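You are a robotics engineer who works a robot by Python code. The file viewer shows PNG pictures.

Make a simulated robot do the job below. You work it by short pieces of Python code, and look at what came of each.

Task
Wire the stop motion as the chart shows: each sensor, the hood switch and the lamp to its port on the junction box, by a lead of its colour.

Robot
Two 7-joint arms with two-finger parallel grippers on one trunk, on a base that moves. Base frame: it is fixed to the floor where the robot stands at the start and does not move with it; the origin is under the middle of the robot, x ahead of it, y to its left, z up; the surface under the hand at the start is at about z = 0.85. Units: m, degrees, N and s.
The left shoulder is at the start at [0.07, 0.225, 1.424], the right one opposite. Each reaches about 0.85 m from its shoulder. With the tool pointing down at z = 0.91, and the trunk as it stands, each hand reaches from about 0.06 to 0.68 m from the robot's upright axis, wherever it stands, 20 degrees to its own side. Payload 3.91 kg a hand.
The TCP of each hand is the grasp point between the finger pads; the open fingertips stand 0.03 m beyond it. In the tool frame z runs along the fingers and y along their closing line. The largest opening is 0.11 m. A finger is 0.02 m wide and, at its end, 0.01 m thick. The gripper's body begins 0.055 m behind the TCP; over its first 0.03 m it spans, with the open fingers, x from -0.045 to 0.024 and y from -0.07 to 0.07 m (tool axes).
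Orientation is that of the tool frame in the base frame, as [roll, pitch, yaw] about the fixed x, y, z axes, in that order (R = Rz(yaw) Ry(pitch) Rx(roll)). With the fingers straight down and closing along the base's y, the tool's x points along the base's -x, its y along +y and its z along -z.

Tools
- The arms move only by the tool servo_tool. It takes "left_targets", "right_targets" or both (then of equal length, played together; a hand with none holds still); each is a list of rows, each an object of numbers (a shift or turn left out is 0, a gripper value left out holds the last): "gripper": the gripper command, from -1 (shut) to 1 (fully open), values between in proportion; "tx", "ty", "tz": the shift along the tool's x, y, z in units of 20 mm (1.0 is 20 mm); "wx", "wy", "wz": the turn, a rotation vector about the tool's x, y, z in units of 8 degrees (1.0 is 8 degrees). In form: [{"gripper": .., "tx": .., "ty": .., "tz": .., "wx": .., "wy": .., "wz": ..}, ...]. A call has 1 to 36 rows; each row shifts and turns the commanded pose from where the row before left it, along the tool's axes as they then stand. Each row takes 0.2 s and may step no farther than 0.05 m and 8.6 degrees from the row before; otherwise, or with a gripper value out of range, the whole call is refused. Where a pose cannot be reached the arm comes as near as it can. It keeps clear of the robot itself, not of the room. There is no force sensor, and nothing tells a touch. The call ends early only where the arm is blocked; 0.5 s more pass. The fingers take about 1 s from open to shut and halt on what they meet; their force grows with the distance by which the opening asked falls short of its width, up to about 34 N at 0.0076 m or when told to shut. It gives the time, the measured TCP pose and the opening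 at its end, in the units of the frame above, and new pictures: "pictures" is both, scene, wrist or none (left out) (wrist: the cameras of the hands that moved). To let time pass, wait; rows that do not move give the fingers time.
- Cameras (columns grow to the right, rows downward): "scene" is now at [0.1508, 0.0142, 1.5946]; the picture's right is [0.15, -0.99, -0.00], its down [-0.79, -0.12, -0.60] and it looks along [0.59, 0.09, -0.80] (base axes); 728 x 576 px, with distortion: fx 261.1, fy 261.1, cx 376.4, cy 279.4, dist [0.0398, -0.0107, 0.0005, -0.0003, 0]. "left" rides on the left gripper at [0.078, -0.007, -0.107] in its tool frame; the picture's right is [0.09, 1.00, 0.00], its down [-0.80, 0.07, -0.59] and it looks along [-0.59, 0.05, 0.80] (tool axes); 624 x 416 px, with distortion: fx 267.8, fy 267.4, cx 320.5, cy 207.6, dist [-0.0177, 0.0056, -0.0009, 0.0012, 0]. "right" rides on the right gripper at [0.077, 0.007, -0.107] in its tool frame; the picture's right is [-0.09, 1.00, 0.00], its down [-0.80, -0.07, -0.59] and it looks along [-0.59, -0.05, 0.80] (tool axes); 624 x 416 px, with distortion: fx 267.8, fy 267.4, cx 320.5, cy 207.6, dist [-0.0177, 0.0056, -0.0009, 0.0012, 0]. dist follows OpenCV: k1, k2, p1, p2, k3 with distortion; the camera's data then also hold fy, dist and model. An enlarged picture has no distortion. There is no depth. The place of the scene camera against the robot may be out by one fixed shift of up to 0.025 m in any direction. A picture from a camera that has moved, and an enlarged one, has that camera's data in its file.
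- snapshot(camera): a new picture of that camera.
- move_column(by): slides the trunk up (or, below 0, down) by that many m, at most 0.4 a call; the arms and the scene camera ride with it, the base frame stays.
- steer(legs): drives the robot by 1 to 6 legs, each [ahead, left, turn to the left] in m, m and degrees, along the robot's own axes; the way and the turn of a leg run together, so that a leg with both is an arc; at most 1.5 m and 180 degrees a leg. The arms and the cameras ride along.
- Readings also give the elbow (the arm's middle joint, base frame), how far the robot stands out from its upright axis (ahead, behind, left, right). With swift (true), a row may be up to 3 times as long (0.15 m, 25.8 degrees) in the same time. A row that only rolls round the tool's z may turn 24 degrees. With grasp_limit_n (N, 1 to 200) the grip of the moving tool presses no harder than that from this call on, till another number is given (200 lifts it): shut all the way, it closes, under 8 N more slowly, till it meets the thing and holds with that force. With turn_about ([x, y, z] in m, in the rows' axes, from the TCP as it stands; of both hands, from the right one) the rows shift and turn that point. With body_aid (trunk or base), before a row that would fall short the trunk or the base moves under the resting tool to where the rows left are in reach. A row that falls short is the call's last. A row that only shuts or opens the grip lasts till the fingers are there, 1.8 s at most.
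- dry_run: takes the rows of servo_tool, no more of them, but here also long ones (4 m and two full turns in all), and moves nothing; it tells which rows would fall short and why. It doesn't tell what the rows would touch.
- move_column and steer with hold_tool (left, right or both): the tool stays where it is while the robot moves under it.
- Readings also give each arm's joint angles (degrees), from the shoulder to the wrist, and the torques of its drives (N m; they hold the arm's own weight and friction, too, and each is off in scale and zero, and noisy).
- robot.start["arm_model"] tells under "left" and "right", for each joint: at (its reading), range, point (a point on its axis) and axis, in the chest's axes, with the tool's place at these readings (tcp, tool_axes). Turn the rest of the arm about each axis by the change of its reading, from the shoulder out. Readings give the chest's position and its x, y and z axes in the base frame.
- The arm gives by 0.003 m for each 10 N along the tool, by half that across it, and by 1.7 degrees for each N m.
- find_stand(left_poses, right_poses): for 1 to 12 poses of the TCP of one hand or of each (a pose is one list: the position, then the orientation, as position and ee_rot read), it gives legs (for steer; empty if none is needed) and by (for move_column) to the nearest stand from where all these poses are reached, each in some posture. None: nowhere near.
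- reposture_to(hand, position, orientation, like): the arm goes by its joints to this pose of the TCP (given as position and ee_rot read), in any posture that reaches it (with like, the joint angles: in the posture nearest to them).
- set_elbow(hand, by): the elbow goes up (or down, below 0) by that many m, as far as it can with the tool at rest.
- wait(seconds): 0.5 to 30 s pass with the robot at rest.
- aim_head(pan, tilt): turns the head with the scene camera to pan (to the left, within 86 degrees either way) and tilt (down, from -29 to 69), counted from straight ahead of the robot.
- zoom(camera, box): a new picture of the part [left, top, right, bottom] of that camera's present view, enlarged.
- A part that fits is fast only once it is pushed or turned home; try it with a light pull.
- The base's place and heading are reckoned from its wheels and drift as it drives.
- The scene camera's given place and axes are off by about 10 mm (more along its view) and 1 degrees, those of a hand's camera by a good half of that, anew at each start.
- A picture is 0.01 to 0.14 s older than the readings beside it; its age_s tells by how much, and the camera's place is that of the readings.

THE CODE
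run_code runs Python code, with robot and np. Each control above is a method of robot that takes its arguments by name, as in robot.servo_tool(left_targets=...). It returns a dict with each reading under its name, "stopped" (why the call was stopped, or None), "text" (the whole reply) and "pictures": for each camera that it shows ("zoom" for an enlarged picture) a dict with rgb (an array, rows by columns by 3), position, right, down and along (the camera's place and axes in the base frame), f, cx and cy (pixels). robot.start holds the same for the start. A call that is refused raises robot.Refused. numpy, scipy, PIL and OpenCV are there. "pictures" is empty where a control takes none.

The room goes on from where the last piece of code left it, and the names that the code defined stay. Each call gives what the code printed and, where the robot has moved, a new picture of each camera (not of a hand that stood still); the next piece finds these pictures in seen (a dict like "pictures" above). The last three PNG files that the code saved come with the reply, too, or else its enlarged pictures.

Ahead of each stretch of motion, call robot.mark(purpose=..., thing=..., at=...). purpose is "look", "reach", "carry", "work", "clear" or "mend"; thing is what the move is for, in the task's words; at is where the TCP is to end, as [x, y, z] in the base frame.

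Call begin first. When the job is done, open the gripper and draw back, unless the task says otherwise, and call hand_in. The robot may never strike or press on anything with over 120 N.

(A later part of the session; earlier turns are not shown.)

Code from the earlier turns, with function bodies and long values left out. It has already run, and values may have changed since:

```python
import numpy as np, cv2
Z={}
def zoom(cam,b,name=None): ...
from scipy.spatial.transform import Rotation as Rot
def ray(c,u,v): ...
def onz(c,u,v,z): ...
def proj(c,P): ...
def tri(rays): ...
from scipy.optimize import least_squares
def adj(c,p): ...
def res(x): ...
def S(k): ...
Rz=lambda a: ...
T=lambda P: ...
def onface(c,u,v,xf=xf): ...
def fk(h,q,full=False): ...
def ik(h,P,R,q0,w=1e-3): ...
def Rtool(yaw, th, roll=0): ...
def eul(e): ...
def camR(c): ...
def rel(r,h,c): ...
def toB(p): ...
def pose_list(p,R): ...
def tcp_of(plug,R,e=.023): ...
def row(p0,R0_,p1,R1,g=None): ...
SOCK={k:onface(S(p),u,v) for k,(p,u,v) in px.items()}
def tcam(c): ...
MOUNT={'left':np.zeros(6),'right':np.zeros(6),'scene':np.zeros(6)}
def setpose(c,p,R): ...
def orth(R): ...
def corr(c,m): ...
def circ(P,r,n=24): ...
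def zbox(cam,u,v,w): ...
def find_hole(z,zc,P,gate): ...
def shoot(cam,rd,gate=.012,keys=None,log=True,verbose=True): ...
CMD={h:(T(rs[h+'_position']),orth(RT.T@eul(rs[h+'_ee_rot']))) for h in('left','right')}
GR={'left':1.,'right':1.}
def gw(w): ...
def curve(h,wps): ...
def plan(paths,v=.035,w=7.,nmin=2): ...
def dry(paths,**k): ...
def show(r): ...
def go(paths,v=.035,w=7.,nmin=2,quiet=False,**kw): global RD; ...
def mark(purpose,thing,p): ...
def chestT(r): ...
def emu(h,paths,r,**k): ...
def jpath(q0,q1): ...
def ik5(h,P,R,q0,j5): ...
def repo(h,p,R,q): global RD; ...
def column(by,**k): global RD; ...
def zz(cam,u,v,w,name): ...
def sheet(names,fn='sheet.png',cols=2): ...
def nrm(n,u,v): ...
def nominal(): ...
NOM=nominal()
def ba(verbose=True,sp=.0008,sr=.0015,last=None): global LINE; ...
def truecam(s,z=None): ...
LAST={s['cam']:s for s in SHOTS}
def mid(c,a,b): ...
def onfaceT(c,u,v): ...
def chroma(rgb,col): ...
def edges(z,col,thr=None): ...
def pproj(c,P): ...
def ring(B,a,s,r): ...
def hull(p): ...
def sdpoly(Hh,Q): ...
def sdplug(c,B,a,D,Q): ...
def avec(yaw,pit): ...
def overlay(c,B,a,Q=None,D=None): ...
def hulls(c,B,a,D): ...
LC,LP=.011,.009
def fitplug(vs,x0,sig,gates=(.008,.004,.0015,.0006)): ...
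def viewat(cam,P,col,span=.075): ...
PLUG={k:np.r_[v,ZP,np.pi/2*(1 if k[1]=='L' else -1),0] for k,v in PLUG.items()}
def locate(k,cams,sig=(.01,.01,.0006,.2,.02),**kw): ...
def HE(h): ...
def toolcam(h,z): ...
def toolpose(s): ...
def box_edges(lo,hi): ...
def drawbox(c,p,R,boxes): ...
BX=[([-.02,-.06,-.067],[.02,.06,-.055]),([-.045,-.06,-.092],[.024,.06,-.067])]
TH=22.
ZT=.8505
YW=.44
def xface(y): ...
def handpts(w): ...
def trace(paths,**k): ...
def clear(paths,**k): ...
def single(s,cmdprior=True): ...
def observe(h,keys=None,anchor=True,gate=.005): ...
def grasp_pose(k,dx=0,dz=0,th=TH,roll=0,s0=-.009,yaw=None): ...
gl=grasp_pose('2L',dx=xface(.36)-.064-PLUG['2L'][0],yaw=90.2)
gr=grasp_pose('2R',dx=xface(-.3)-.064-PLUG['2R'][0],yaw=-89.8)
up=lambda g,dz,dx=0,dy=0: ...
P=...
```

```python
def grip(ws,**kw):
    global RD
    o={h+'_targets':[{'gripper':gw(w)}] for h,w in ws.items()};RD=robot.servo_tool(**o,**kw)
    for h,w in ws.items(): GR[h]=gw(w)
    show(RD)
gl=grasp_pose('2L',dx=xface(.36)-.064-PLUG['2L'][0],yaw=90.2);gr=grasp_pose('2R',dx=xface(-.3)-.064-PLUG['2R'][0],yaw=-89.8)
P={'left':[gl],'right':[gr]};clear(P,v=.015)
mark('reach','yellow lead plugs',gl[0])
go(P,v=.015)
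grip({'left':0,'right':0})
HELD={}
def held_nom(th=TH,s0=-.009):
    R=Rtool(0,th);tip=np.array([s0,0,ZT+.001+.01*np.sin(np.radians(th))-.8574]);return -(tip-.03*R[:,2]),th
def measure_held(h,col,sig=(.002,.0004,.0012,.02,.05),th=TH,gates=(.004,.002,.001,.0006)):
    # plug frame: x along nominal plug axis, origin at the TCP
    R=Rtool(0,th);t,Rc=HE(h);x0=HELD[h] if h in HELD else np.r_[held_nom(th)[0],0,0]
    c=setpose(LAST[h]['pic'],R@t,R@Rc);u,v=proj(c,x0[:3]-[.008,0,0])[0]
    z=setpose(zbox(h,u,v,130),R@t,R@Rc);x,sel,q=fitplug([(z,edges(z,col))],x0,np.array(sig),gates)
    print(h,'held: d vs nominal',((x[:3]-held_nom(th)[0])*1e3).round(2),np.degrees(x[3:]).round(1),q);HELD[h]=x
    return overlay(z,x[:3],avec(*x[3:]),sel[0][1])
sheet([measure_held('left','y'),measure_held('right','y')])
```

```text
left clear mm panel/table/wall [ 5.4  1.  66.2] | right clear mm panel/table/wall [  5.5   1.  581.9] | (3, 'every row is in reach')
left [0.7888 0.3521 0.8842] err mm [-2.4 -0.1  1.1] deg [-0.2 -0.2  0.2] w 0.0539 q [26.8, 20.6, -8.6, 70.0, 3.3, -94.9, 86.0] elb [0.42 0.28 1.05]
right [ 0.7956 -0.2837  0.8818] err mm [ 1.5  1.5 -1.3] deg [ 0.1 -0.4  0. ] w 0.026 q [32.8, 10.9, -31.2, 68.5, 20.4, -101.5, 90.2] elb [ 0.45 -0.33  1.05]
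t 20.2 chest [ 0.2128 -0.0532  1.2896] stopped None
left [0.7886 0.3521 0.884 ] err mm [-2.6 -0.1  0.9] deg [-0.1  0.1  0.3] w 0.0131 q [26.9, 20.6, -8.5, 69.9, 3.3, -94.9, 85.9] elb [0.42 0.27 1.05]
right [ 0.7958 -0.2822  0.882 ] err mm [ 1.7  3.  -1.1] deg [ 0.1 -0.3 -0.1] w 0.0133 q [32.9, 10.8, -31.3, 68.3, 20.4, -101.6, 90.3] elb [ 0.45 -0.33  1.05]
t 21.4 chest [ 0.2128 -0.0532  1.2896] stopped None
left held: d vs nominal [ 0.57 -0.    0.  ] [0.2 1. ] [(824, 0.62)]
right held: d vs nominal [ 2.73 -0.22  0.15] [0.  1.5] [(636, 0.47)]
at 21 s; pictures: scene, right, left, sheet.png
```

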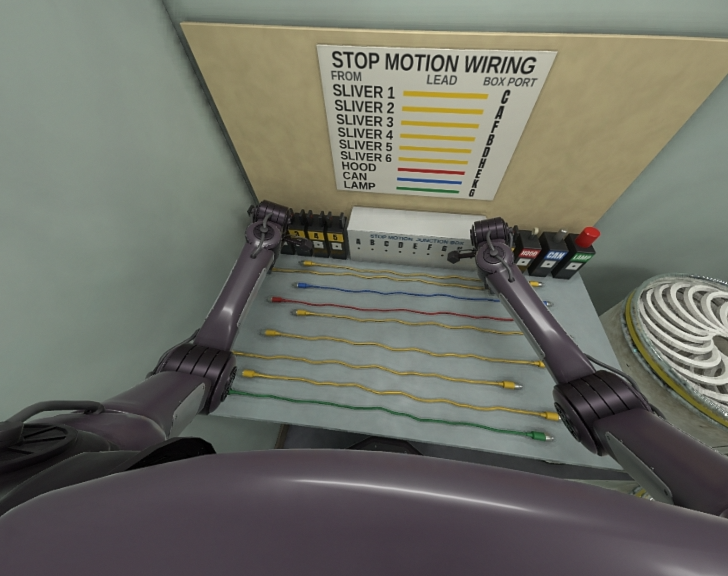

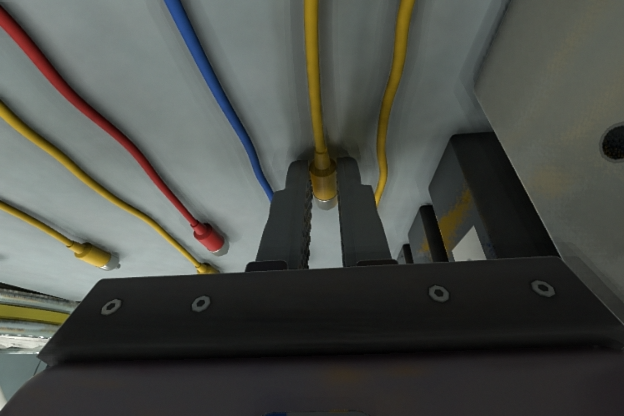

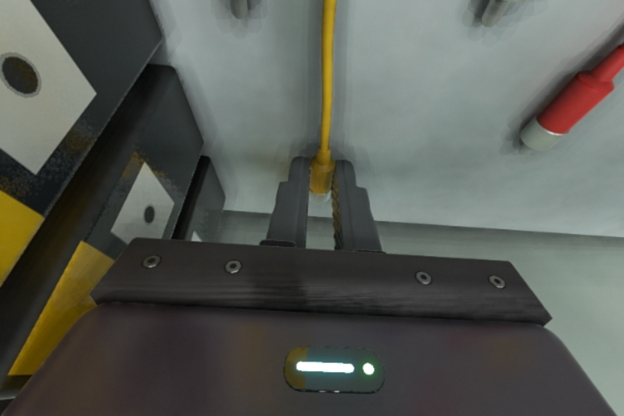

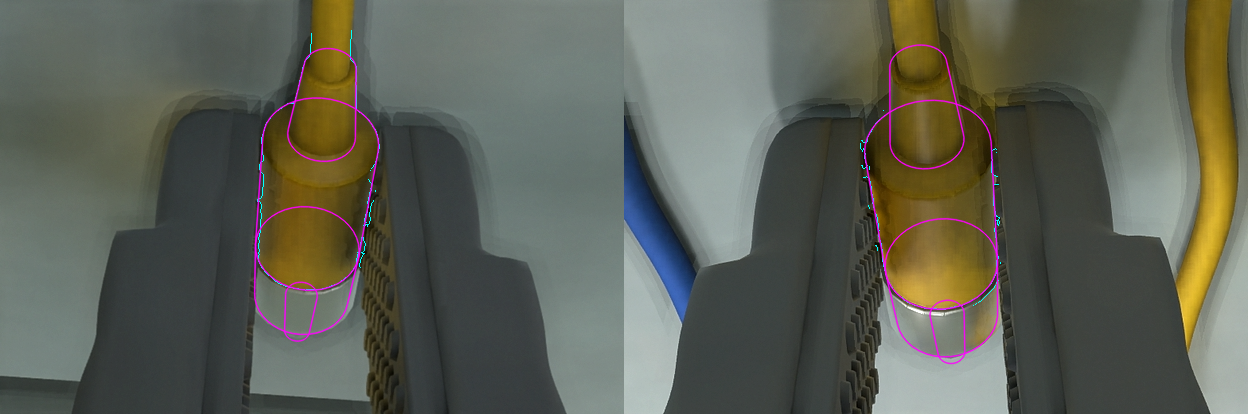

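```python
def shiftcmd(h,dp,dr):
    CMD[h]=(CMD[h][0]+np.array(dp)*1e-3,Rot.from_rotvec(np.radians(dr)).as_matrix()@CMD[h][1])
shiftcmd('left',[-2,0,.5],[0,0,.1]);shiftcmd('right',[.8,2.2,-.8],[.05,-.4,-.05])
ERR={h:(np.zeros(3),np.eye(3)) for h in CMD}
def observe(h,keys=None,gain=.25,gate=.005):
    s=shoot(h,RD,gate,keys=keys,verbose=False);q=single(s);LAST[h]=s
    if h!='scene':
        p,R=toolpose(s);dp=p-CMD[h][0];dr=np.degrees(Rot.from_matrix(R@CMD[h][1].T).as_rotvec())
        print(h,'sees',list(s['obs']),'e',(s['e'][:3]*1e3).round(1),'cost %.1f'%q.cost,'tool-cmd',(dp*1e3).round(1),dr.round(2))
        shiftcmd(h,dp*1e3*gain,dr*gain);ERR[h]=(p-CMD[h][0],R@CMD[h][1].T)
    return s
def nface(): return avec(LINE[3],0)
def ins_pose(h,k,gap,roll=0,dyaw=0,dy=0,dz=0,th=TH,ka=.6):
    x=HELD[h];Ra=Rot.from_euler('ZY',[x[3]*ka,-x[4]*ka]).as_matrix()
    W=Rz(LINE[3]+np.radians(dyaw))@Rot.from_euler('x',roll,degrees=True).as_matrix()@Ra.T
    tipN=x[:3]+avec(*x[3:])*(LC+LP);tipW=SOCK[k]-nface()*gap+[0,dy,dz]
    return tipW-W@tipN,W@Rtool(0,th)
def pin(h,th=TH):
    p,R=toolpose(LAST[h]);x=HELD[h];W=R@Rtool(0,th).T
    return p+W@(x[:3]+avec(*x[3:])*(LC+LP)),W@avec(*x[3:])
def rep(h,k):
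    t,a=pin(h);d=(t-SOCK[k])@Rz(LINE[3]);print(h,k,'pin tip rel. hole mm',(d*1e3).round(1),'axis yaw/pitch',np.degrees([np.arctan2(a[1],a[0])-LINE[3],np.arcsin(a[2])]).round(1));return d
def turn(g,yaw): return (g[0],Rz(np.radians(yaw))@g[1])
P={}
for h,k,sg in(('left','5',1),('right','D',-1)):
    c=CMD[h]
    P[h]=[turn(up(c,.035,-.012,-.012*sg),-4*sg),ins_pose(h,k,.065,dyaw=25*sg,dy=.06*sg,dz=.02),ins_pose(h,k,.045),ins_pose(h,k,.014)]
clear(P,v=.03)
```

```text
left clear mm panel/table/wall [13.5 19.2 71.7] | right clear mm panel/table/wall [ 10.8  17.8 404.2] | (16, 'every row is in reach')
at 21 s; pictures: scene
```

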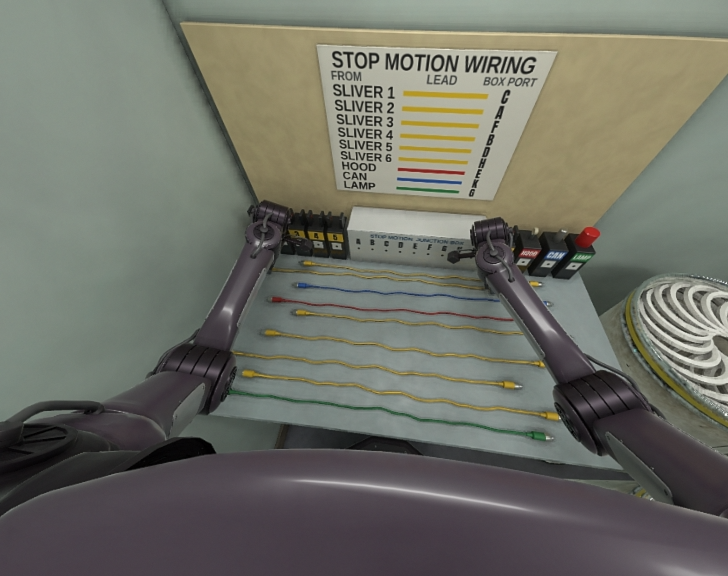

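```python
mark('carry','yellow lead to sliver sensor 5 and port D',P['left'][-1][0])
go(P,v=.03)
observe('left');observe('right')
ims=[measure_held('left','y'),measure_held('right','y')]
rep('left','5');rep('right','D')
def aimview(h,k,w=170):
    s=LAST[h];c=truecam(s);t,a=pin(h);u,v=proj(c,t)[0];z=truecam(s,zbox(h,u,v,w));im=overlay(z,t-a*(LC+LP),a)
    cv2.polylines(im,[np.round(pproj(z,circ(SOCK[k],.0035))*16).astype(np.int32)],True,(0,255,0),1,cv2.LINE_AA,4);return im
sheet(ims+[aimview('left','5'),aimview('right','D')])
```

```text
left [0.8017 0.1637 0.9353] err mm [ 0.1  1.7 -1. ] deg [ 0.  -0.   0.1] w 0.0132 q [18.0, 0.6, 3.7, 92.4, -28.2, -88.7, 24.9] elb [0.39 0.18 1.01]
right [ 0.7997 -0.0234  0.9363] err mm [-0.6 -0.6  0.1] deg [ 0.1 -0.   0. ] w 0.0134 q [31.0, -6.3, -33.8, 76.1, -8.8, -87.2, 42.8] elb [ 0.44 -0.24  1.04]
t 25.2 chest [ 0.2126 -0.0521  1.2911] stopped None
left sees ['1', '2', '3', '4', '5', 'A', 'B', 'C', 'D'] e [ 0.4 -1.9  1.5] cost 13.2 tool-cmd [ 1.4 -0.8 -0.1] [0.27 0.01 0.03]
right sees ['5', 'A', 'B', 'C', 'D', 'F', 'G', 'H', 'K'] e [ 0.8 -0.7 -0.1] cost 3.8 tool-cmd [ 0.2 -2.   1.5] [ 0.13 -0.18 -0.1 ]
left held: d vs nominal [ 0.96  0.03 -0.23] [0.3 2.3] [(621, 0.37)]
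right held: d vs nominal [ 3.27 -0.29 -0.14] [-0.7  3.2] [(666, 0.45)]
left 5 pin tip rel. hole mm [-12.3  -0.6   0.1] axis yaw/pitch [0.2 1.7]
right D pin tip rel. hole mm [-13.2  -2.3   1.9] axis yaw/pitch [-0.8  2.5]
at 25 s; pictures: scene, right, left, sheet.png
```

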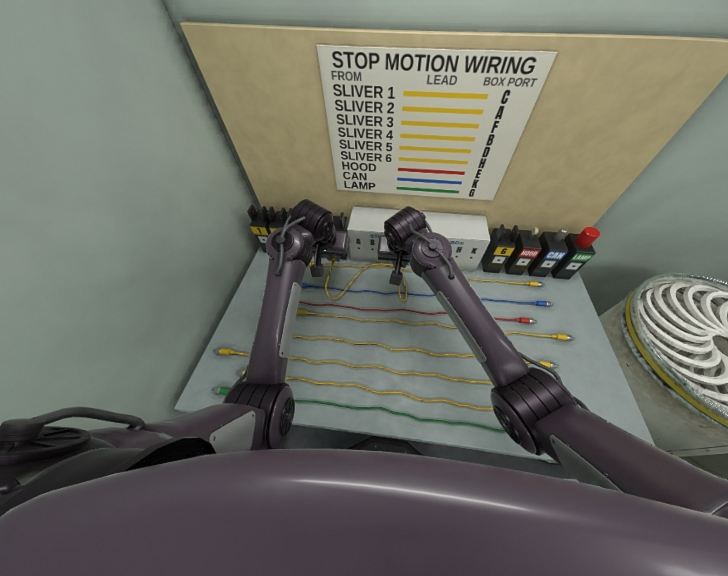

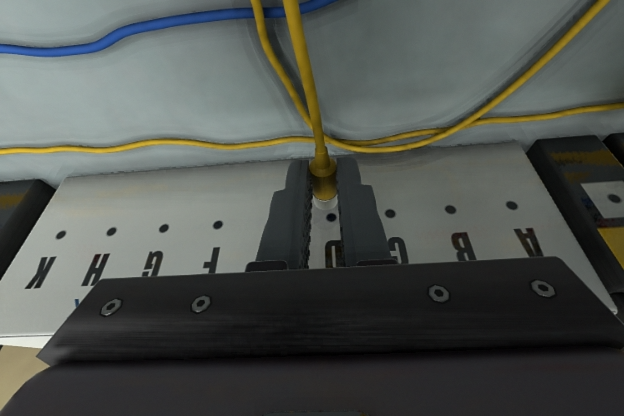

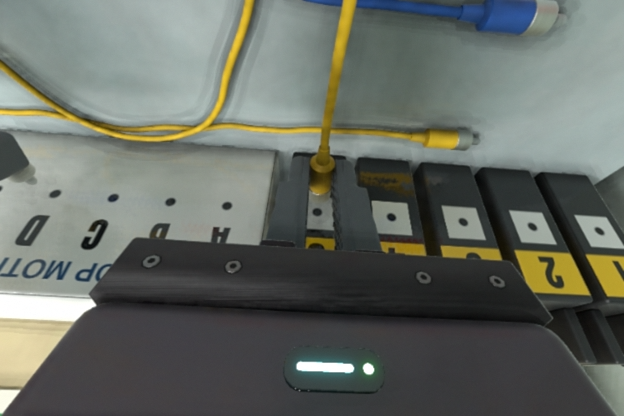

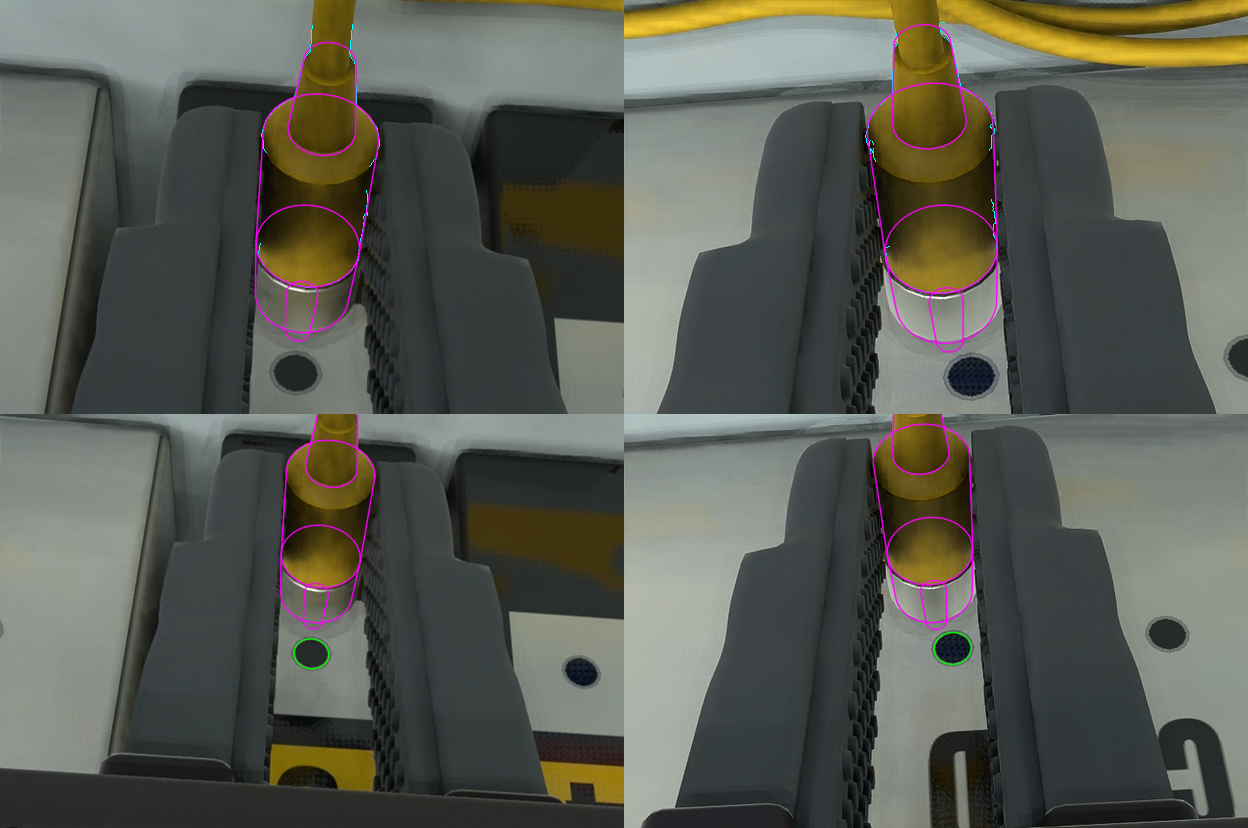

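```python
ba()
for h in('left','right'): HELD.pop(h)
ims=[measure_held('left','y'),measure_held('right','y')]
rep('left','5');rep('right','D')
def sideview(h,cam,w=104):
    s=LAST[cam];c=truecam(s);t,a=pin(h);u,v=proj(c,t-a*.015)[0];z=truecam(s,zbox(cam,u,v,w));return z,overlay(z,t-a*(LC+LP),a)
z,im=sideview('right','left');sheet([z['rgb'],im])
```

```text
cost 20.302072596781183 347
left [-0.1  1.4 -3.9] [-0.24 -0.05 -0.09] sd [0.3 0.5 0.6] [0.13 0.09 0.07]
right [-1.5 -0.8 10.7] [ 0.16 -0.15 -0.39] sd [0.2 0.4 0.6] [0.08 0.07 0.05]
scene [-23.9   5.3 -16.2] [-0.37  0.76  1.04] sd [1.2 6.7 0.8] [0.46 0.08 0.07]
line [ 0.8569 -0.0624  0.9101  0.0053] [0.0004 0.0003 0.0006 0.001 ] fg [0.0095 0.0557 0.0298]
left 5 [-0.3 -0.6  1. ] [-0.04 -0.03  0.01] 0.2
scene 14 [ 0.1  0.  -0. ] [-0.   -0.   -0.01] 0.2
right 7 [-0.1  0.7  0.1] [-0.01  0.    0.01] 0.4
right 4 [-0.9  0.5 -0.4] [ 0.04  0.08 -0.01] 0.1
scene 17 [ 0.1 -0.2 -0. ] [ 0.   -0.    0.01] 0.3
left 5 [-0.3  0.   0.2] [ 0.03 -0.   -0.03] 0.2
right 4 [ 0.5 -0.  -0.6] [0.   0.01 0.01] 0.6
scene 13 [-0.   0.1 -0. ] [-0.  0. -0.] 0.2
left 1 [-0.1  0.2  0.3] [ 0.01 -0.    0.  ] 0.0
right 3 [-0.3  0.3 -0.3] [-0.03  0.01  0.03] 0.3
left 9 [ 0.1 -1.2  1.2] [ 0.02 -0.03 -0.02] 0.3
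right 9 [ 0.4 -0.2 -0.4] [-0.02  0.    0.02] 0.4
left held: d vs nominal [ 0.46 -0.07  0.08] [0.4 1.5] [(617, 0.34)]
right held: d vs nominal [ 1.45 -0.22  0.73] [-0.6  0.1] [(647, 0.33)]
left 5 pin tip rel. hole mm [-12.7  -0.6   0.1] axis yaw/pitch [0.3 0.9]
right D pin tip rel. hole mm [-15.2  -2.2   2. ] axis yaw/pitch [-0.8 -0.6]
at 25 s; pictures: sheet.png
```

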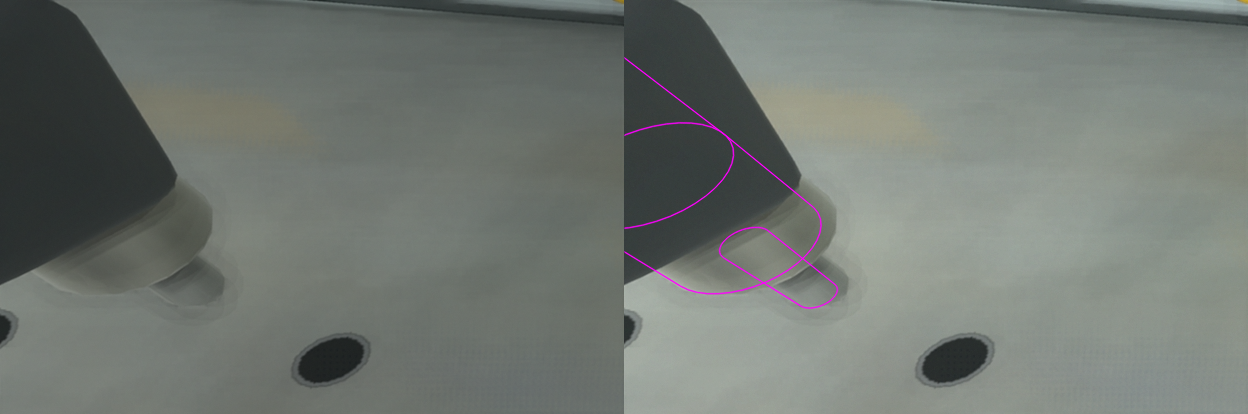

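```python
HELD['right']=np.r_[held_nom()[0]+[.0024,-.0002,.0002],-.008,.02]
def aim(h,k,gap,g=1.,**kw):
    p,R=ins_pose(h,k,gap,**kw);return p-g*ERR[h][0],Rot.from_rotvec(-g*Rot.from_matrix(ERR[h][1]).as_rotvec()).as_matrix()@R
for h in('left','right'):
    p,R=toolpose(LAST[h]);ERR[h]=(p-CMD[h][0],R@CMD[h][1].T)
rep('left','5');rep('right','D')
P={'left':[aim('left','5',.003)],'right':[aim('right','D',.003)]}
for h in P: print(h,(P[h][0][0]-CMD[h][0])*1e3)
mark('carry','yellow lead to sliver sensor 5 and port D',P['left'][-1][0])
go(P,v=.01)
observe('left');observe('right');rep('left','5');rep('right','D')
z,im=sideview('right','left');sheet([aimview('left','5',120),aimview('right','D',120),z['rgb'],im])
```

```text
left 5 pin tip rel. hole mm [-12.7  -0.6   0.1] axis yaw/pitch [0.3 0.9]
right D pin tip rel. hole mm [-14.2  -2.2   1.8] axis yaw/pitch [-0.7  0.4]
left [9.807  0.7517 0.0398]
right [11.1821  1.8966 -1.8208]
left [0.8119 0.1635 0.9359] err mm [ 0.2  0.9 -0.4] deg [ 0.  -0.3  0.1] w 0.0132 q [19.7, 1.0, 3.3, 90.2, -27.8, -88.1, 24.9] elb [0.4  0.18 1.01]
right [ 0.8123 -0.0209  0.9342] err mm [ 0.7  0.5 -0.5] deg [ 0.1  0.1 -0.2] w 0.0134 q [32.9, -7.3, -33.1, 72.4, -9.0, -85.8, 42.0] elb [ 0.45 -0.23  1.05]
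t 26.2 chest [ 0.2133 -0.0518  1.2911] stopped None
left sees ['1', '2', '3', '4', 'A', 'B', 'C'] e [ 0.2 -0.7 -0.2] cost 2.6 tool-cmd [ 0.5 -0.5 -0.5] [ 0.11 -0.19  0.08]
right sees ['A', 'B', 'C', 'F', 'G', 'H', 'K'] e [0.8 0.3 0.2] cost 4.6 tool-cmd [ 0.5 -0.6  0.4] [ 0.13  0.09 -0.13]
left 5 pin tip rel. hole mm [-3.1 -0.4  0.2] axis yaw/pitch [0.3 0.8]
right D pin tip rel. hole mm [-2.4  0.5 -0.7] axis yaw/pitch [-0.2  0.2]
at 26 s; pictures: scene, right, left, sheet.png
```

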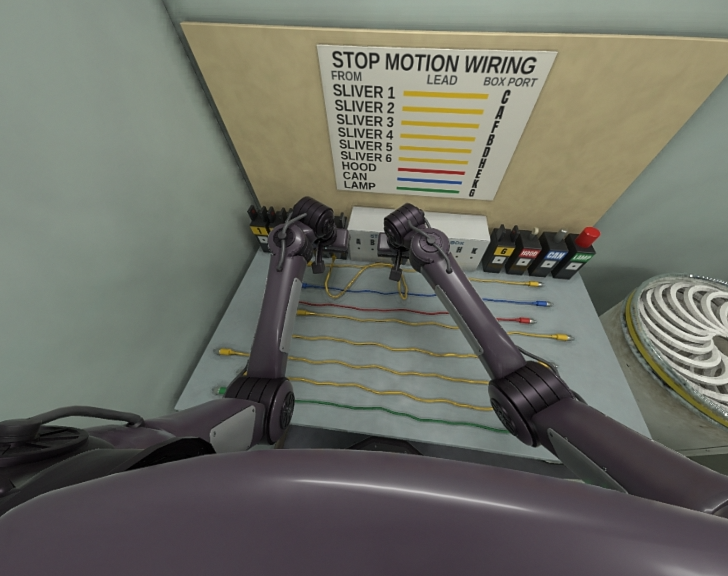

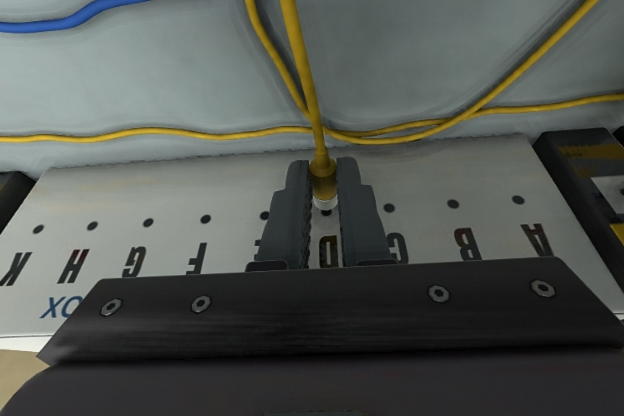

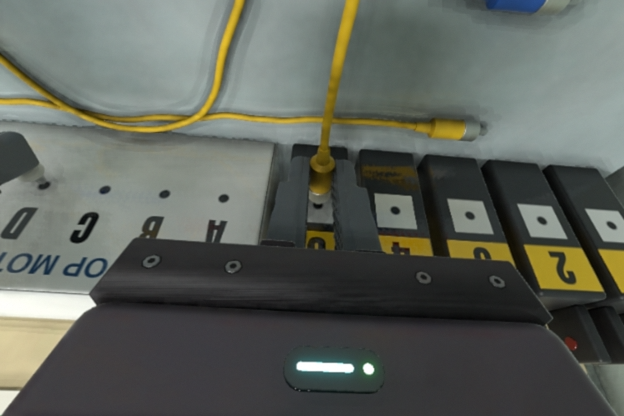

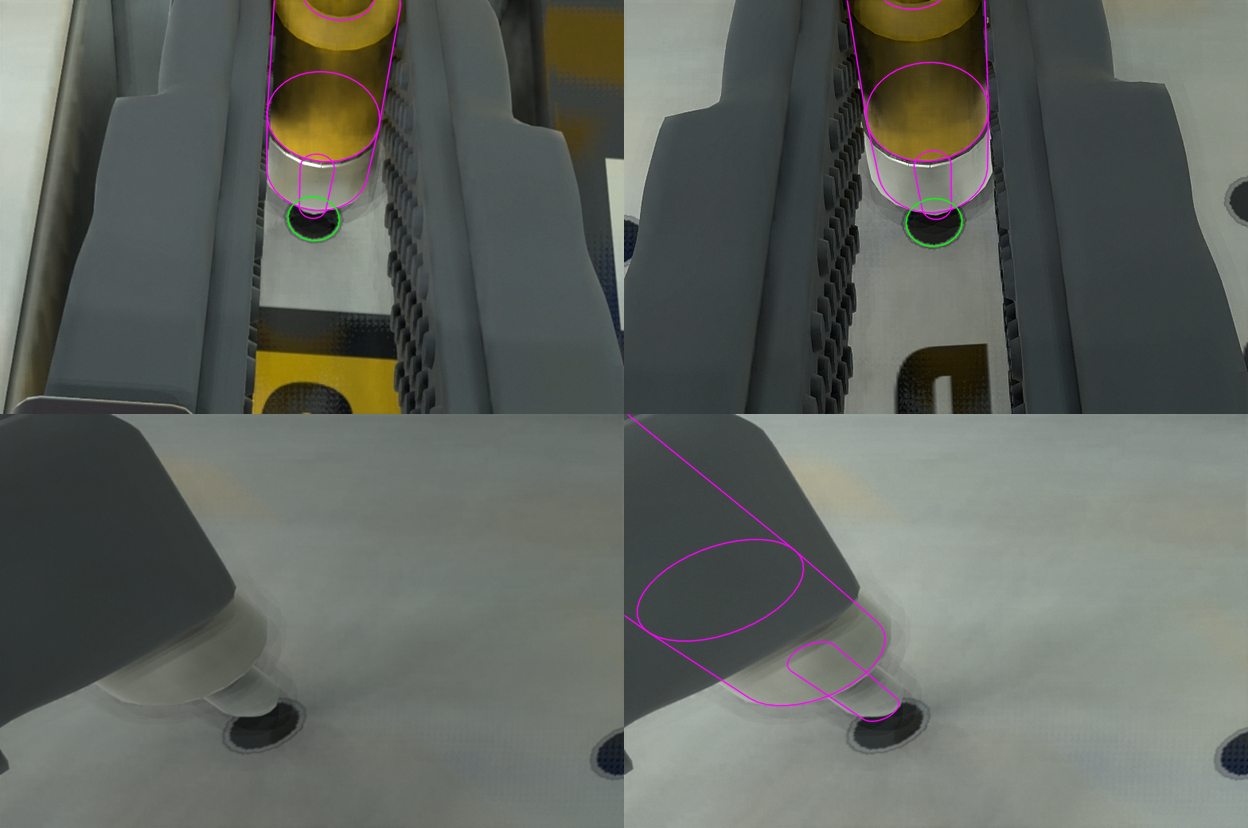

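```python
P={'left':[aim('left','5',.0,.8),aim('left','5',-.011,.8)],'right':[aim('right','D',.0,.8),aim('right','D',-.011,.8)]}
tq0={h:np.array(RD[h+'_joint torques']) for h in CMD}
mark('work','plugs into sliver sensor 5 and port D',P['left'][-1][0])
go(P,v=.004)
def force(h,t0):
    q=np.array(RD[h+'_joint angles']);p,R,pts,ax=fk(h,q,True);J=np.cross(ax,p+R[:,2]*.028-pts)
    d=np.array(RD[h+'_joint torques'])-t0;return np.linalg.lstsq(J,d,rcond=None)[0].round(1),d.round(2)
for h in CMD: print(h,force(h,tq0[h]))
observe('left',gain=0);observe('right',gain=0)
ims=[measure_held(h,'y',sig=(.002,.0004,.0004,.01,.01)) for h in('left','right')]
rep('left','5');rep('right','D')
z,im=sideview('right','left');sheet(ims+[z['rgb'],im])
```

```text
left [0.82   0.1627 0.9384] err mm [-6.1 -0.2  2.4] deg [0.3 0.9 0.4] w 0.0132 q [22.9, 1.2, 2.9, 85.8, -27.1, -88.3, 24.6] elb [0.41 0.18 1.02]
right [ 0.8204 -0.0212  0.9352] err mm [-4.6  0.9 -0.2] deg [-0.1  0.8 -0. ] w 0.0133 q [35.3, -8.5, -32.1, 68.0, -9.1, -84.8, 41.3] elb [ 0.46 -0.23  1.06]
t 27.5 chest [ 0.2067 -0.0522  1.2902] stopped None
left (array([15.8, -1.5, -3.6]), array([ 4.44, -0.76, -0.49, -0.27,  0.23,  2.23, -0.1 ]))
right (array([10.1,  2.8, -0.5]), array([ 3.75, -0.26,  0.89,  0.82,  0.37,  1.73, -0.06]))
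left sees ['2', '3', '4', 'A', 'B', 'C'] e [-0.4 -0.   0.4] cost 2.7 tool-cmd [-5.8 -0.7  0.9] [0.24 0.82 0.27]
right sees ['A', 'B', 'C', 'E', 'F', 'G', 'H', 'K'] e [ 0.5  0.5 -1.3] cost 6.1 tool-cmd [-5.3 -0.2  0.6] [-0.27  0.73 -0.11]
left held: d vs nominal [ 0.17 -0.12  0.44] [0.4 1.9] [(572, 0.51)]
right held: d vs nominal [ 2.02 -0.24  0.66] [-0.5  1.9] [(779, 0.48)]
left 5 pin tip rel. hole mm [ 4.2 -0.2  1.1] axis yaw/pitch [0.3 0. ]
right D pin tip rel. hole mm [ 4.7 -0.   0.7] axis yaw/pitch [-0.2  0.5]
at 27 s; pictures: scene, right, left, sheet.png
```

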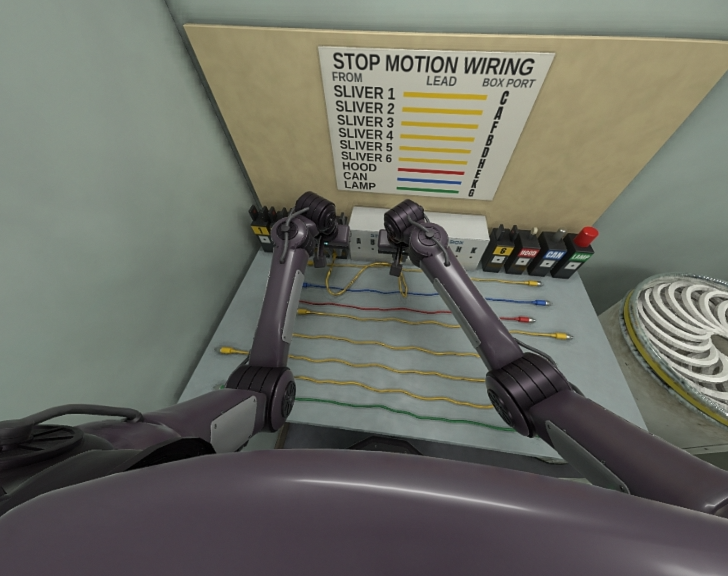

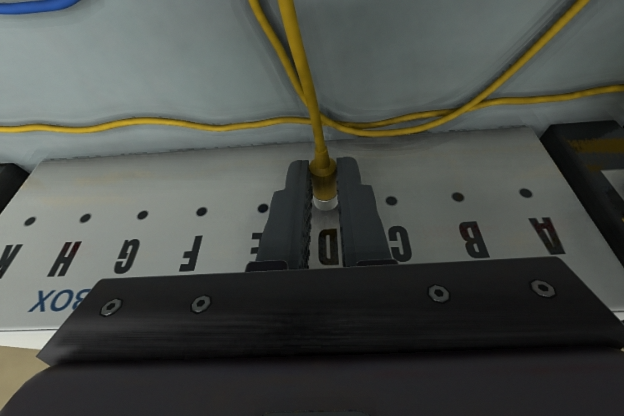

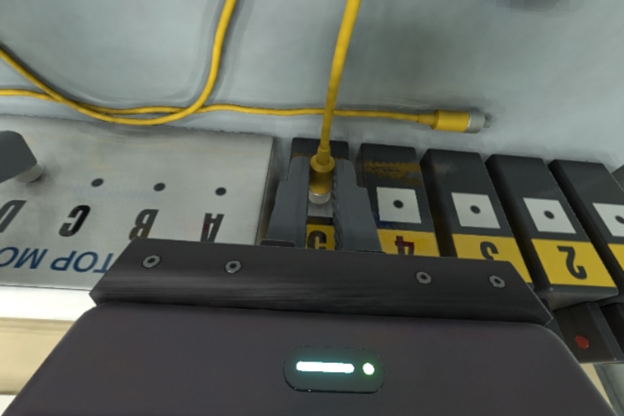

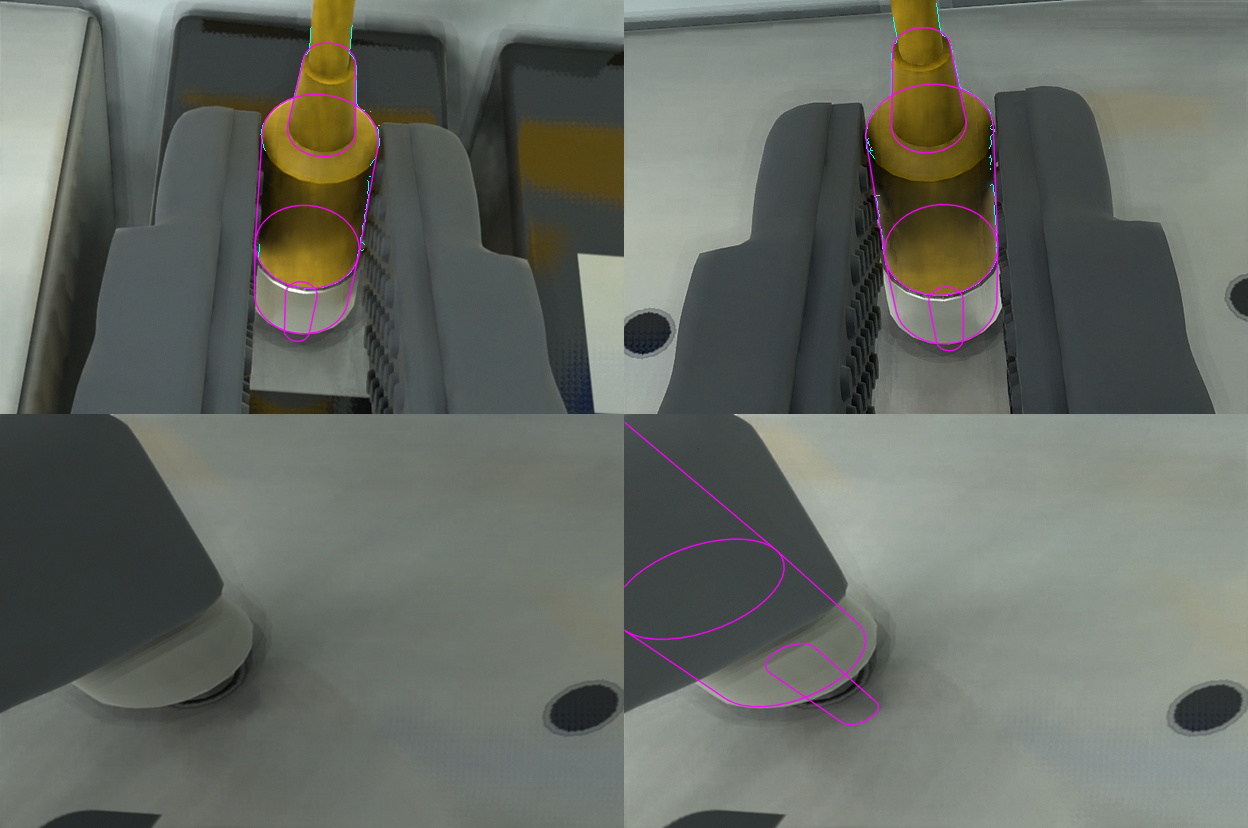

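```python
def along(h,d,dz=0): return (CMD[h][0]+nface()*d+[0,0,dz],CMD[h][1])
go({h:[along(h,.005,-.0005)] for h in CMD},v=.004)
for h in CMD: print(h,force(h,tq0[h]))
print(RD['robot x, y, heading'])
observe('left',gain=0);observe('right',gain=0)
HELD0={h:HELD[h].copy() for h in HELD}
ims=[measure_held(h,'y',sig=(.002,.0004,.0004,.01,.01)) for h in('left','right')]
rep('left','5');rep('right','D')
z,im=sideview('right','left');sheet(ims+[z['rgb'],im])
```

```text
left [0.8234 0.1629 0.9365] err mm [-7.7  0.1  1. ] deg [0.3 1.  0.3] w 0.0131 q [23.8, 1.4, 2.7, 84.4, -27.0, -88.0, 24.5] elb [0.42 0.18 1.02]
right [ 0.8233 -0.0216  0.936 ] err mm [-6.7  0.5  1.1] deg [-0.2  0.8  0.1] w 0.0133 q [36.1, -8.9, -31.7, 66.5, -9.2, -84.3, 40.9] elb [ 0.46 -0.22  1.06]
t 28.2 chest [ 0.2054 -0.0515  1.2904] stopped None
left (array([19.8, -0.8, -2.7]), array([ 6.43, -0.49,  0.06,  0.57,  0.46,  2.96, -0.12]))
right (array([12.8,  2.2,  0.5]), array([ 5.27,  0.45,  1.3 ,  1.53,  0.67,  2.21, -0.03]))
[0.2146, -0.0141, 10.7]
left sees ['2', '3', '4', 'A', 'B', 'C'] e [-0.1 -0.6  0.6] cost 4.6 tool-cmd [-6.5 -0.5  1.4] [0.27 0.97 0.16]
right sees ['A', 'B', 'C', 'E', 'F', 'G', 'H', 'K'] e [ 0.7  0.6 -1.1] cost 3.9 tool-cmd [-6.1 -0.2  1.2] [-0.3   0.79 -0.  ]
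left held: d vs nominal [ 0.13 -0.12  0.51] [0.4 1.9] [(594, 0.59)]
right held: d vs nominal [ 2.06 -0.24  0.67] [-0.5  2.1] [(881, 0.5)]
left 5 pin tip rel. hole mm [ 8.4 -0.1  1. ] axis yaw/pitch [ 0.2 -0. ]
right D pin tip rel. hole mm [ 8.9 -0.   0.7] axis yaw/pitch [-0.1  0.7]
at 28 s; pictures: scene, right, left, sheet.png
```

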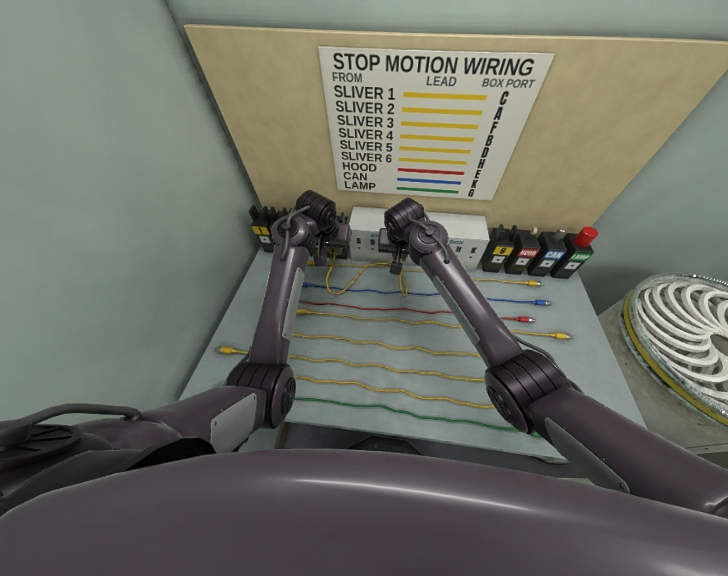

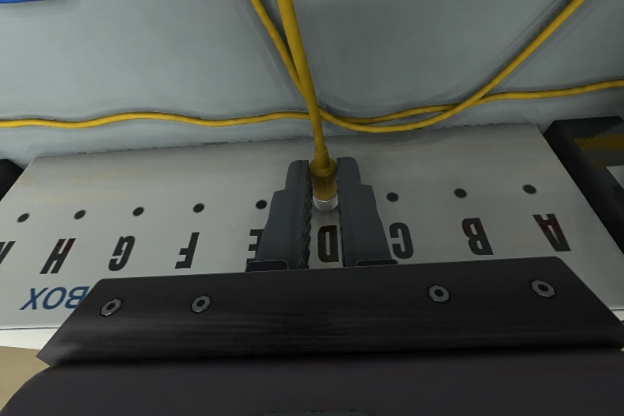

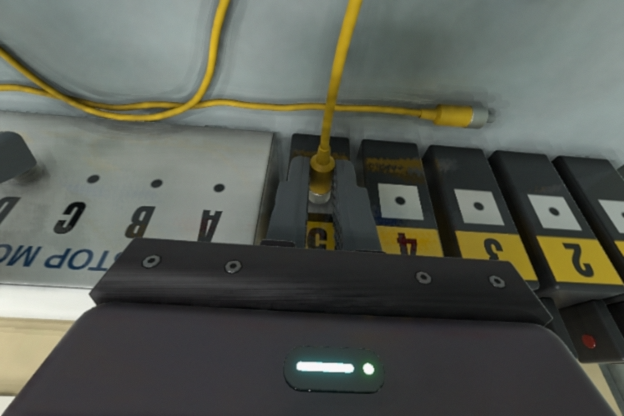

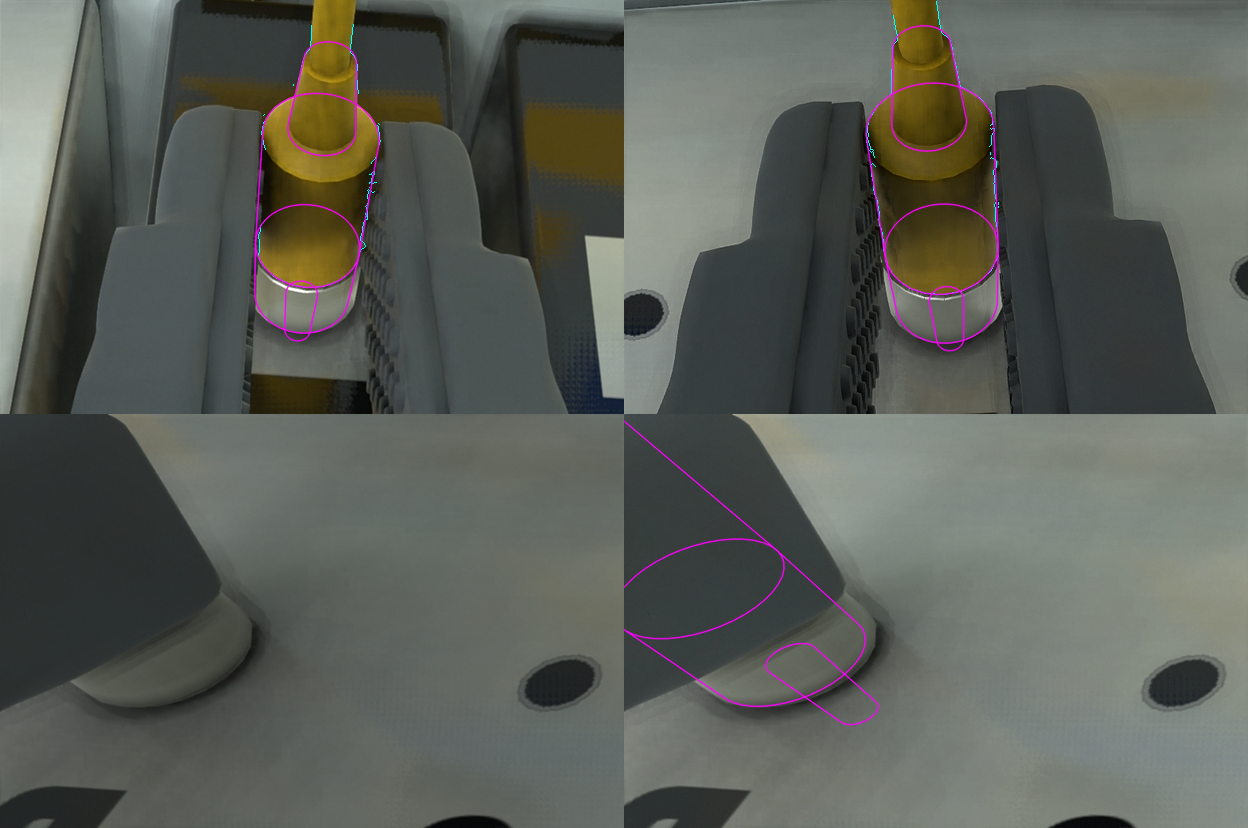

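```python
go({h:[along(h,.003,-.0003)] for h in CMD},v=.004)
for h in CMD: print(h,force(h,tq0[h]))
observe('left',gain=0);observe('right',gain=0)
rep('left','5');rep('right','D')
z,im=sideview('right','left');sheet([z['rgb'],im])
```

```text
left [0.8236 0.1629 0.9366] err mm [-10.5  -0.    1.4] deg [0.3 1.2 0.3] w 0.0131 q [24.4, 1.5, 2.5, 83.4, -26.8, -88.0, 24.5] elb [0.42 0.18 1.02]
right [ 0.8233 -0.0216  0.9361] err mm [-9.7  0.4  1.5] deg [-0.3  1.   0.1] w 0.0133 q [36.5, -9.1, -31.4, 65.6, -9.2, -84.1, 40.7] elb [ 0.47 -0.22  1.07]
t 28.9 chest [ 0.204  -0.0511  1.2904] stopped None
left (array([24.7, -1.8, -3.1]), array([ 8.25, -1.03, -0.39,  0.9 ,  0.54,  3.82, -0.08]))
right (array([19.1,  2. , -0.9]), array([ 6.95,  1.76,  2.19,  1.38,  1.  ,  2.98, -0.04]))
left sees ['2', '3', '4', 'A', 'B', 'C'] e [-0.5 -0.  -0.7] cost 2.1 tool-cmd [-9.4 -0.5  1.8] [0.32 1.18 0.17]
right sees ['A', 'B', 'C', 'E', 'F', 'G', 'H', 'K'] e [-0.2  0.7 -1.1] cost 3.1 tool-cmd [-9.  -0.3  1.6] [-0.35  1.    0.05]
left 5 pin tip rel. hole mm [ 8.4 -0.   1. ] axis yaw/pitch [ 0.2 -0.3]
right D pin tip rel. hole mm [ 8.9 -0.   0.7] axis yaw/pitch [-0.1  0.5]
at 29 s; pictures: scene, sheet.png
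```

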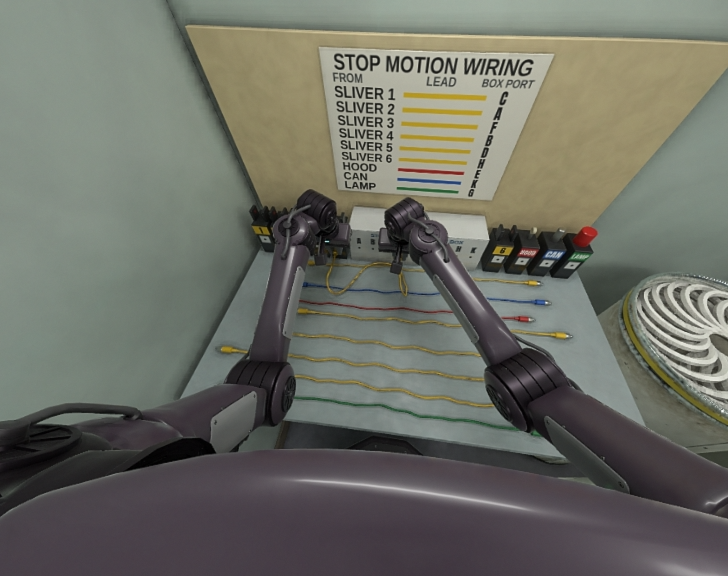

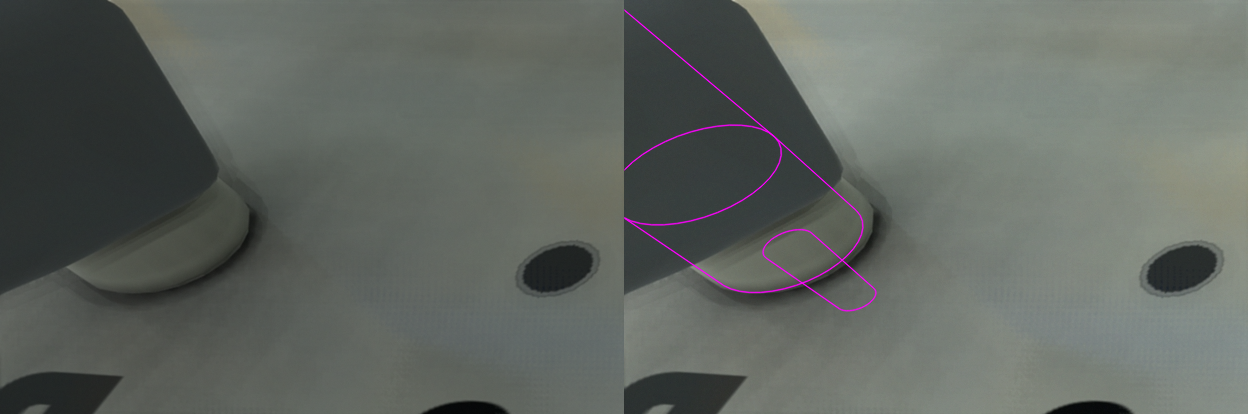

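```python
SEAT={h:toolpose(LAST[h]) for h in CMD}
def seat_back(h,d): 
    e=ERR[h][0]@nface();return (CMD[h][0]+nface()*(e-d),CMD[h][1])
mark('work','light pull on the plugs in sensor 5 and port D',seat_back('left',.0022)[0])
go({h:[seat_back(h,.0022)] for h in CMD},v=.006)
for h in CMD: print(h,force(h,tq0[h]))
observe('left',gain=0);observe('right',gain=0)
rep('left','5');rep('right','D')
z,im=sideview('right','left');sheet([z['rgb'],im])
```

```text
left [0.8234 0.1625 0.9361] err mm [ 0.9 -0.3  0.9] deg [0.1 0.1 0.3] w 0.0131 q [22.3, 1.3, 2.9, 86.8, -27.1, -87.8, 24.5] elb [0.41 0.18 1.02]
right [ 0.823  -0.0216  0.9357] err mm [1.2 0.5 1.1] deg [ 0.1  0.3 -0.1] w 0.0133 q [34.9, -8.1, -32.4, 69.0, -8.9, -84.6, 41.2] elb [ 0.46 -0.23  1.06]
t 29.9 chest [ 0.2128 -0.052   1.2903] stopped None
left (array([ 1.8, -2.5, -1.9]), array([-0.13, -1.93, -0.13, -0.92, -0.28,  0.04, -0.08]))
right (array([-0.3,  0.1,  0. ]), array([-0.24,  0.07, -0.24,  0.28,  0.07,  0.18,  0.08]))
left sees ['2', '3', '4', 'A', 'B', 'C'] e [-0.6 -0.7  1. ] cost 3.3 tool-cmd [ 1.7 -0.4  1.1] [0.13 0.12 0.19]
right sees ['A', 'B', 'C', 'E', 'F', 'G', 'H', 'K'] e [-0.4  0.2 -1.1] cost 3.2 tool-cmd [ 1.8 -0.3  1.1] [-0.05  0.29 -0.05]
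left 5 pin tip rel. hole mm [ 8.4 -0.   1. ] axis yaw/pitch [0.2 0.8]
right D pin tip rel. hole mm [ 8.8 -0.1  0.8] axis yaw/pitch [-0.2  1.2]
at 30 s; pictures: scene, sheet.png
```

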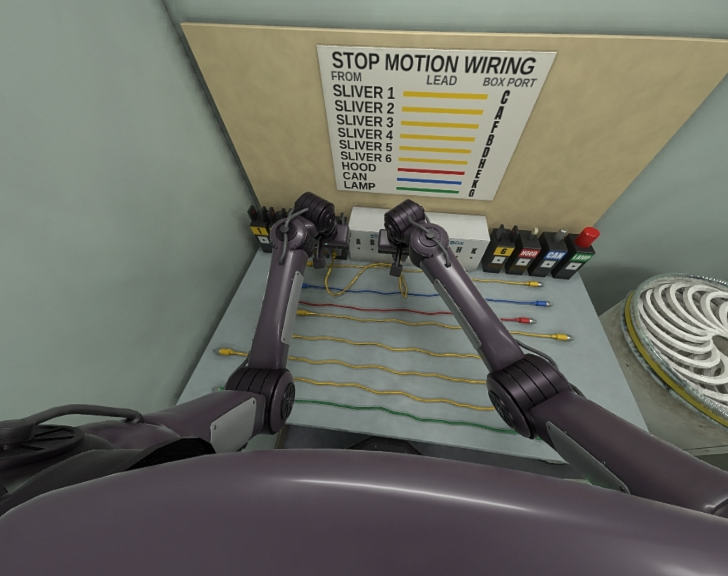

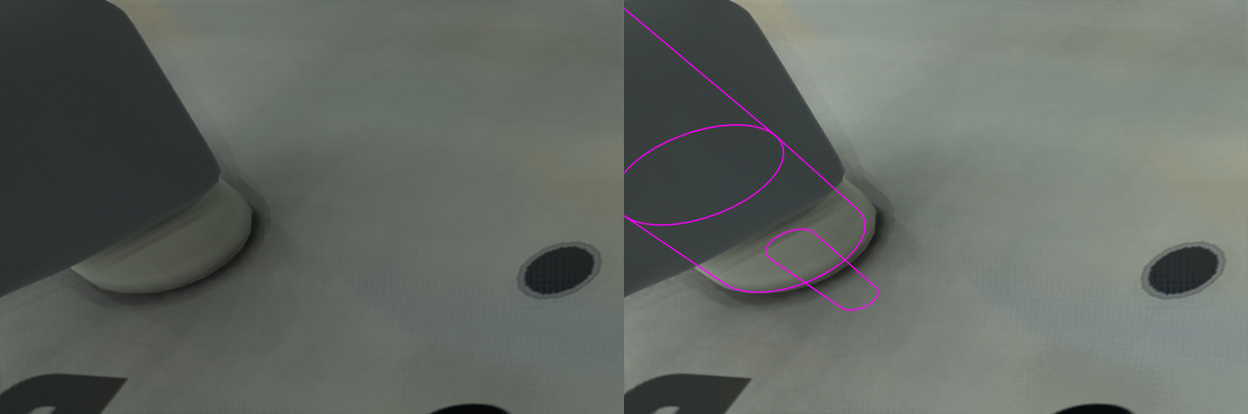

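```python
go({h:[along(h,-.0015)] for h in CMD},v=.006)
for h in CMD: print(h,force(h,tq0[h]))
observe('left',gain=0);observe('right',gain=0)
rep('left','5');rep('right','D')
z,im=sideview('right','left');sheet([z['rgb'],im])
```

```text
left [0.8232 0.1625 0.9359] err mm [ 2.2 -0.4  0.7] deg [-0.1 -0.3  0.3] w 0.0131 q [21.7, 1.3, 2.9, 87.6, -27.0, -87.5, 24.7] elb [0.41 0.18 1.02]
right [ 0.8237 -0.0204  0.9354] err mm [3.4 1.7 0.8] deg [ 0.1 -0.1 -0.2] w 0.0133 q [34.5, -7.7, -32.9, 70.0, -8.6, -84.6, 41.6] elb [ 0.46 -0.23  1.06]
t 30.5 chest [ 0.2154 -0.0514  1.2897] stopped None
left (array([-4.8, -2.9, -1.3]), array([-2.3 , -1.59, -1.28, -1.27, -0.47, -1.  , -0.06]))
right (array([-4.7,  0.7, -0.8]), array([-2.37, -0.75, -1.3 , -0.26, -0.27, -0.41,  0.07]))
left sees ['2', '3', '4', 'A', 'B', 'C'] e [-1.8 -1.2  1. ] cost 6.4 tool-cmd [ 3.  -0.4  0.9] [ 0.06 -0.22  0.26]
right sees ['A', 'B', 'C', 'E', 'F', 'G', 'H', 'K'] e [-0.3  0.5  0.6] cost 3.7 tool-cmd [ 3.1 -0.2  0.8] [-0.02 -0.18 -0.21]
left 5 pin tip rel. hole mm [ 8.3 -0.   1. ] axis yaw/pitch [0.3 1.1]
right D pin tip rel. hole mm [ 8.8 -0.1  0.8] axis yaw/pitch [-0.3  1.7]
at 31 s; pictures: scene, sheet.png
```

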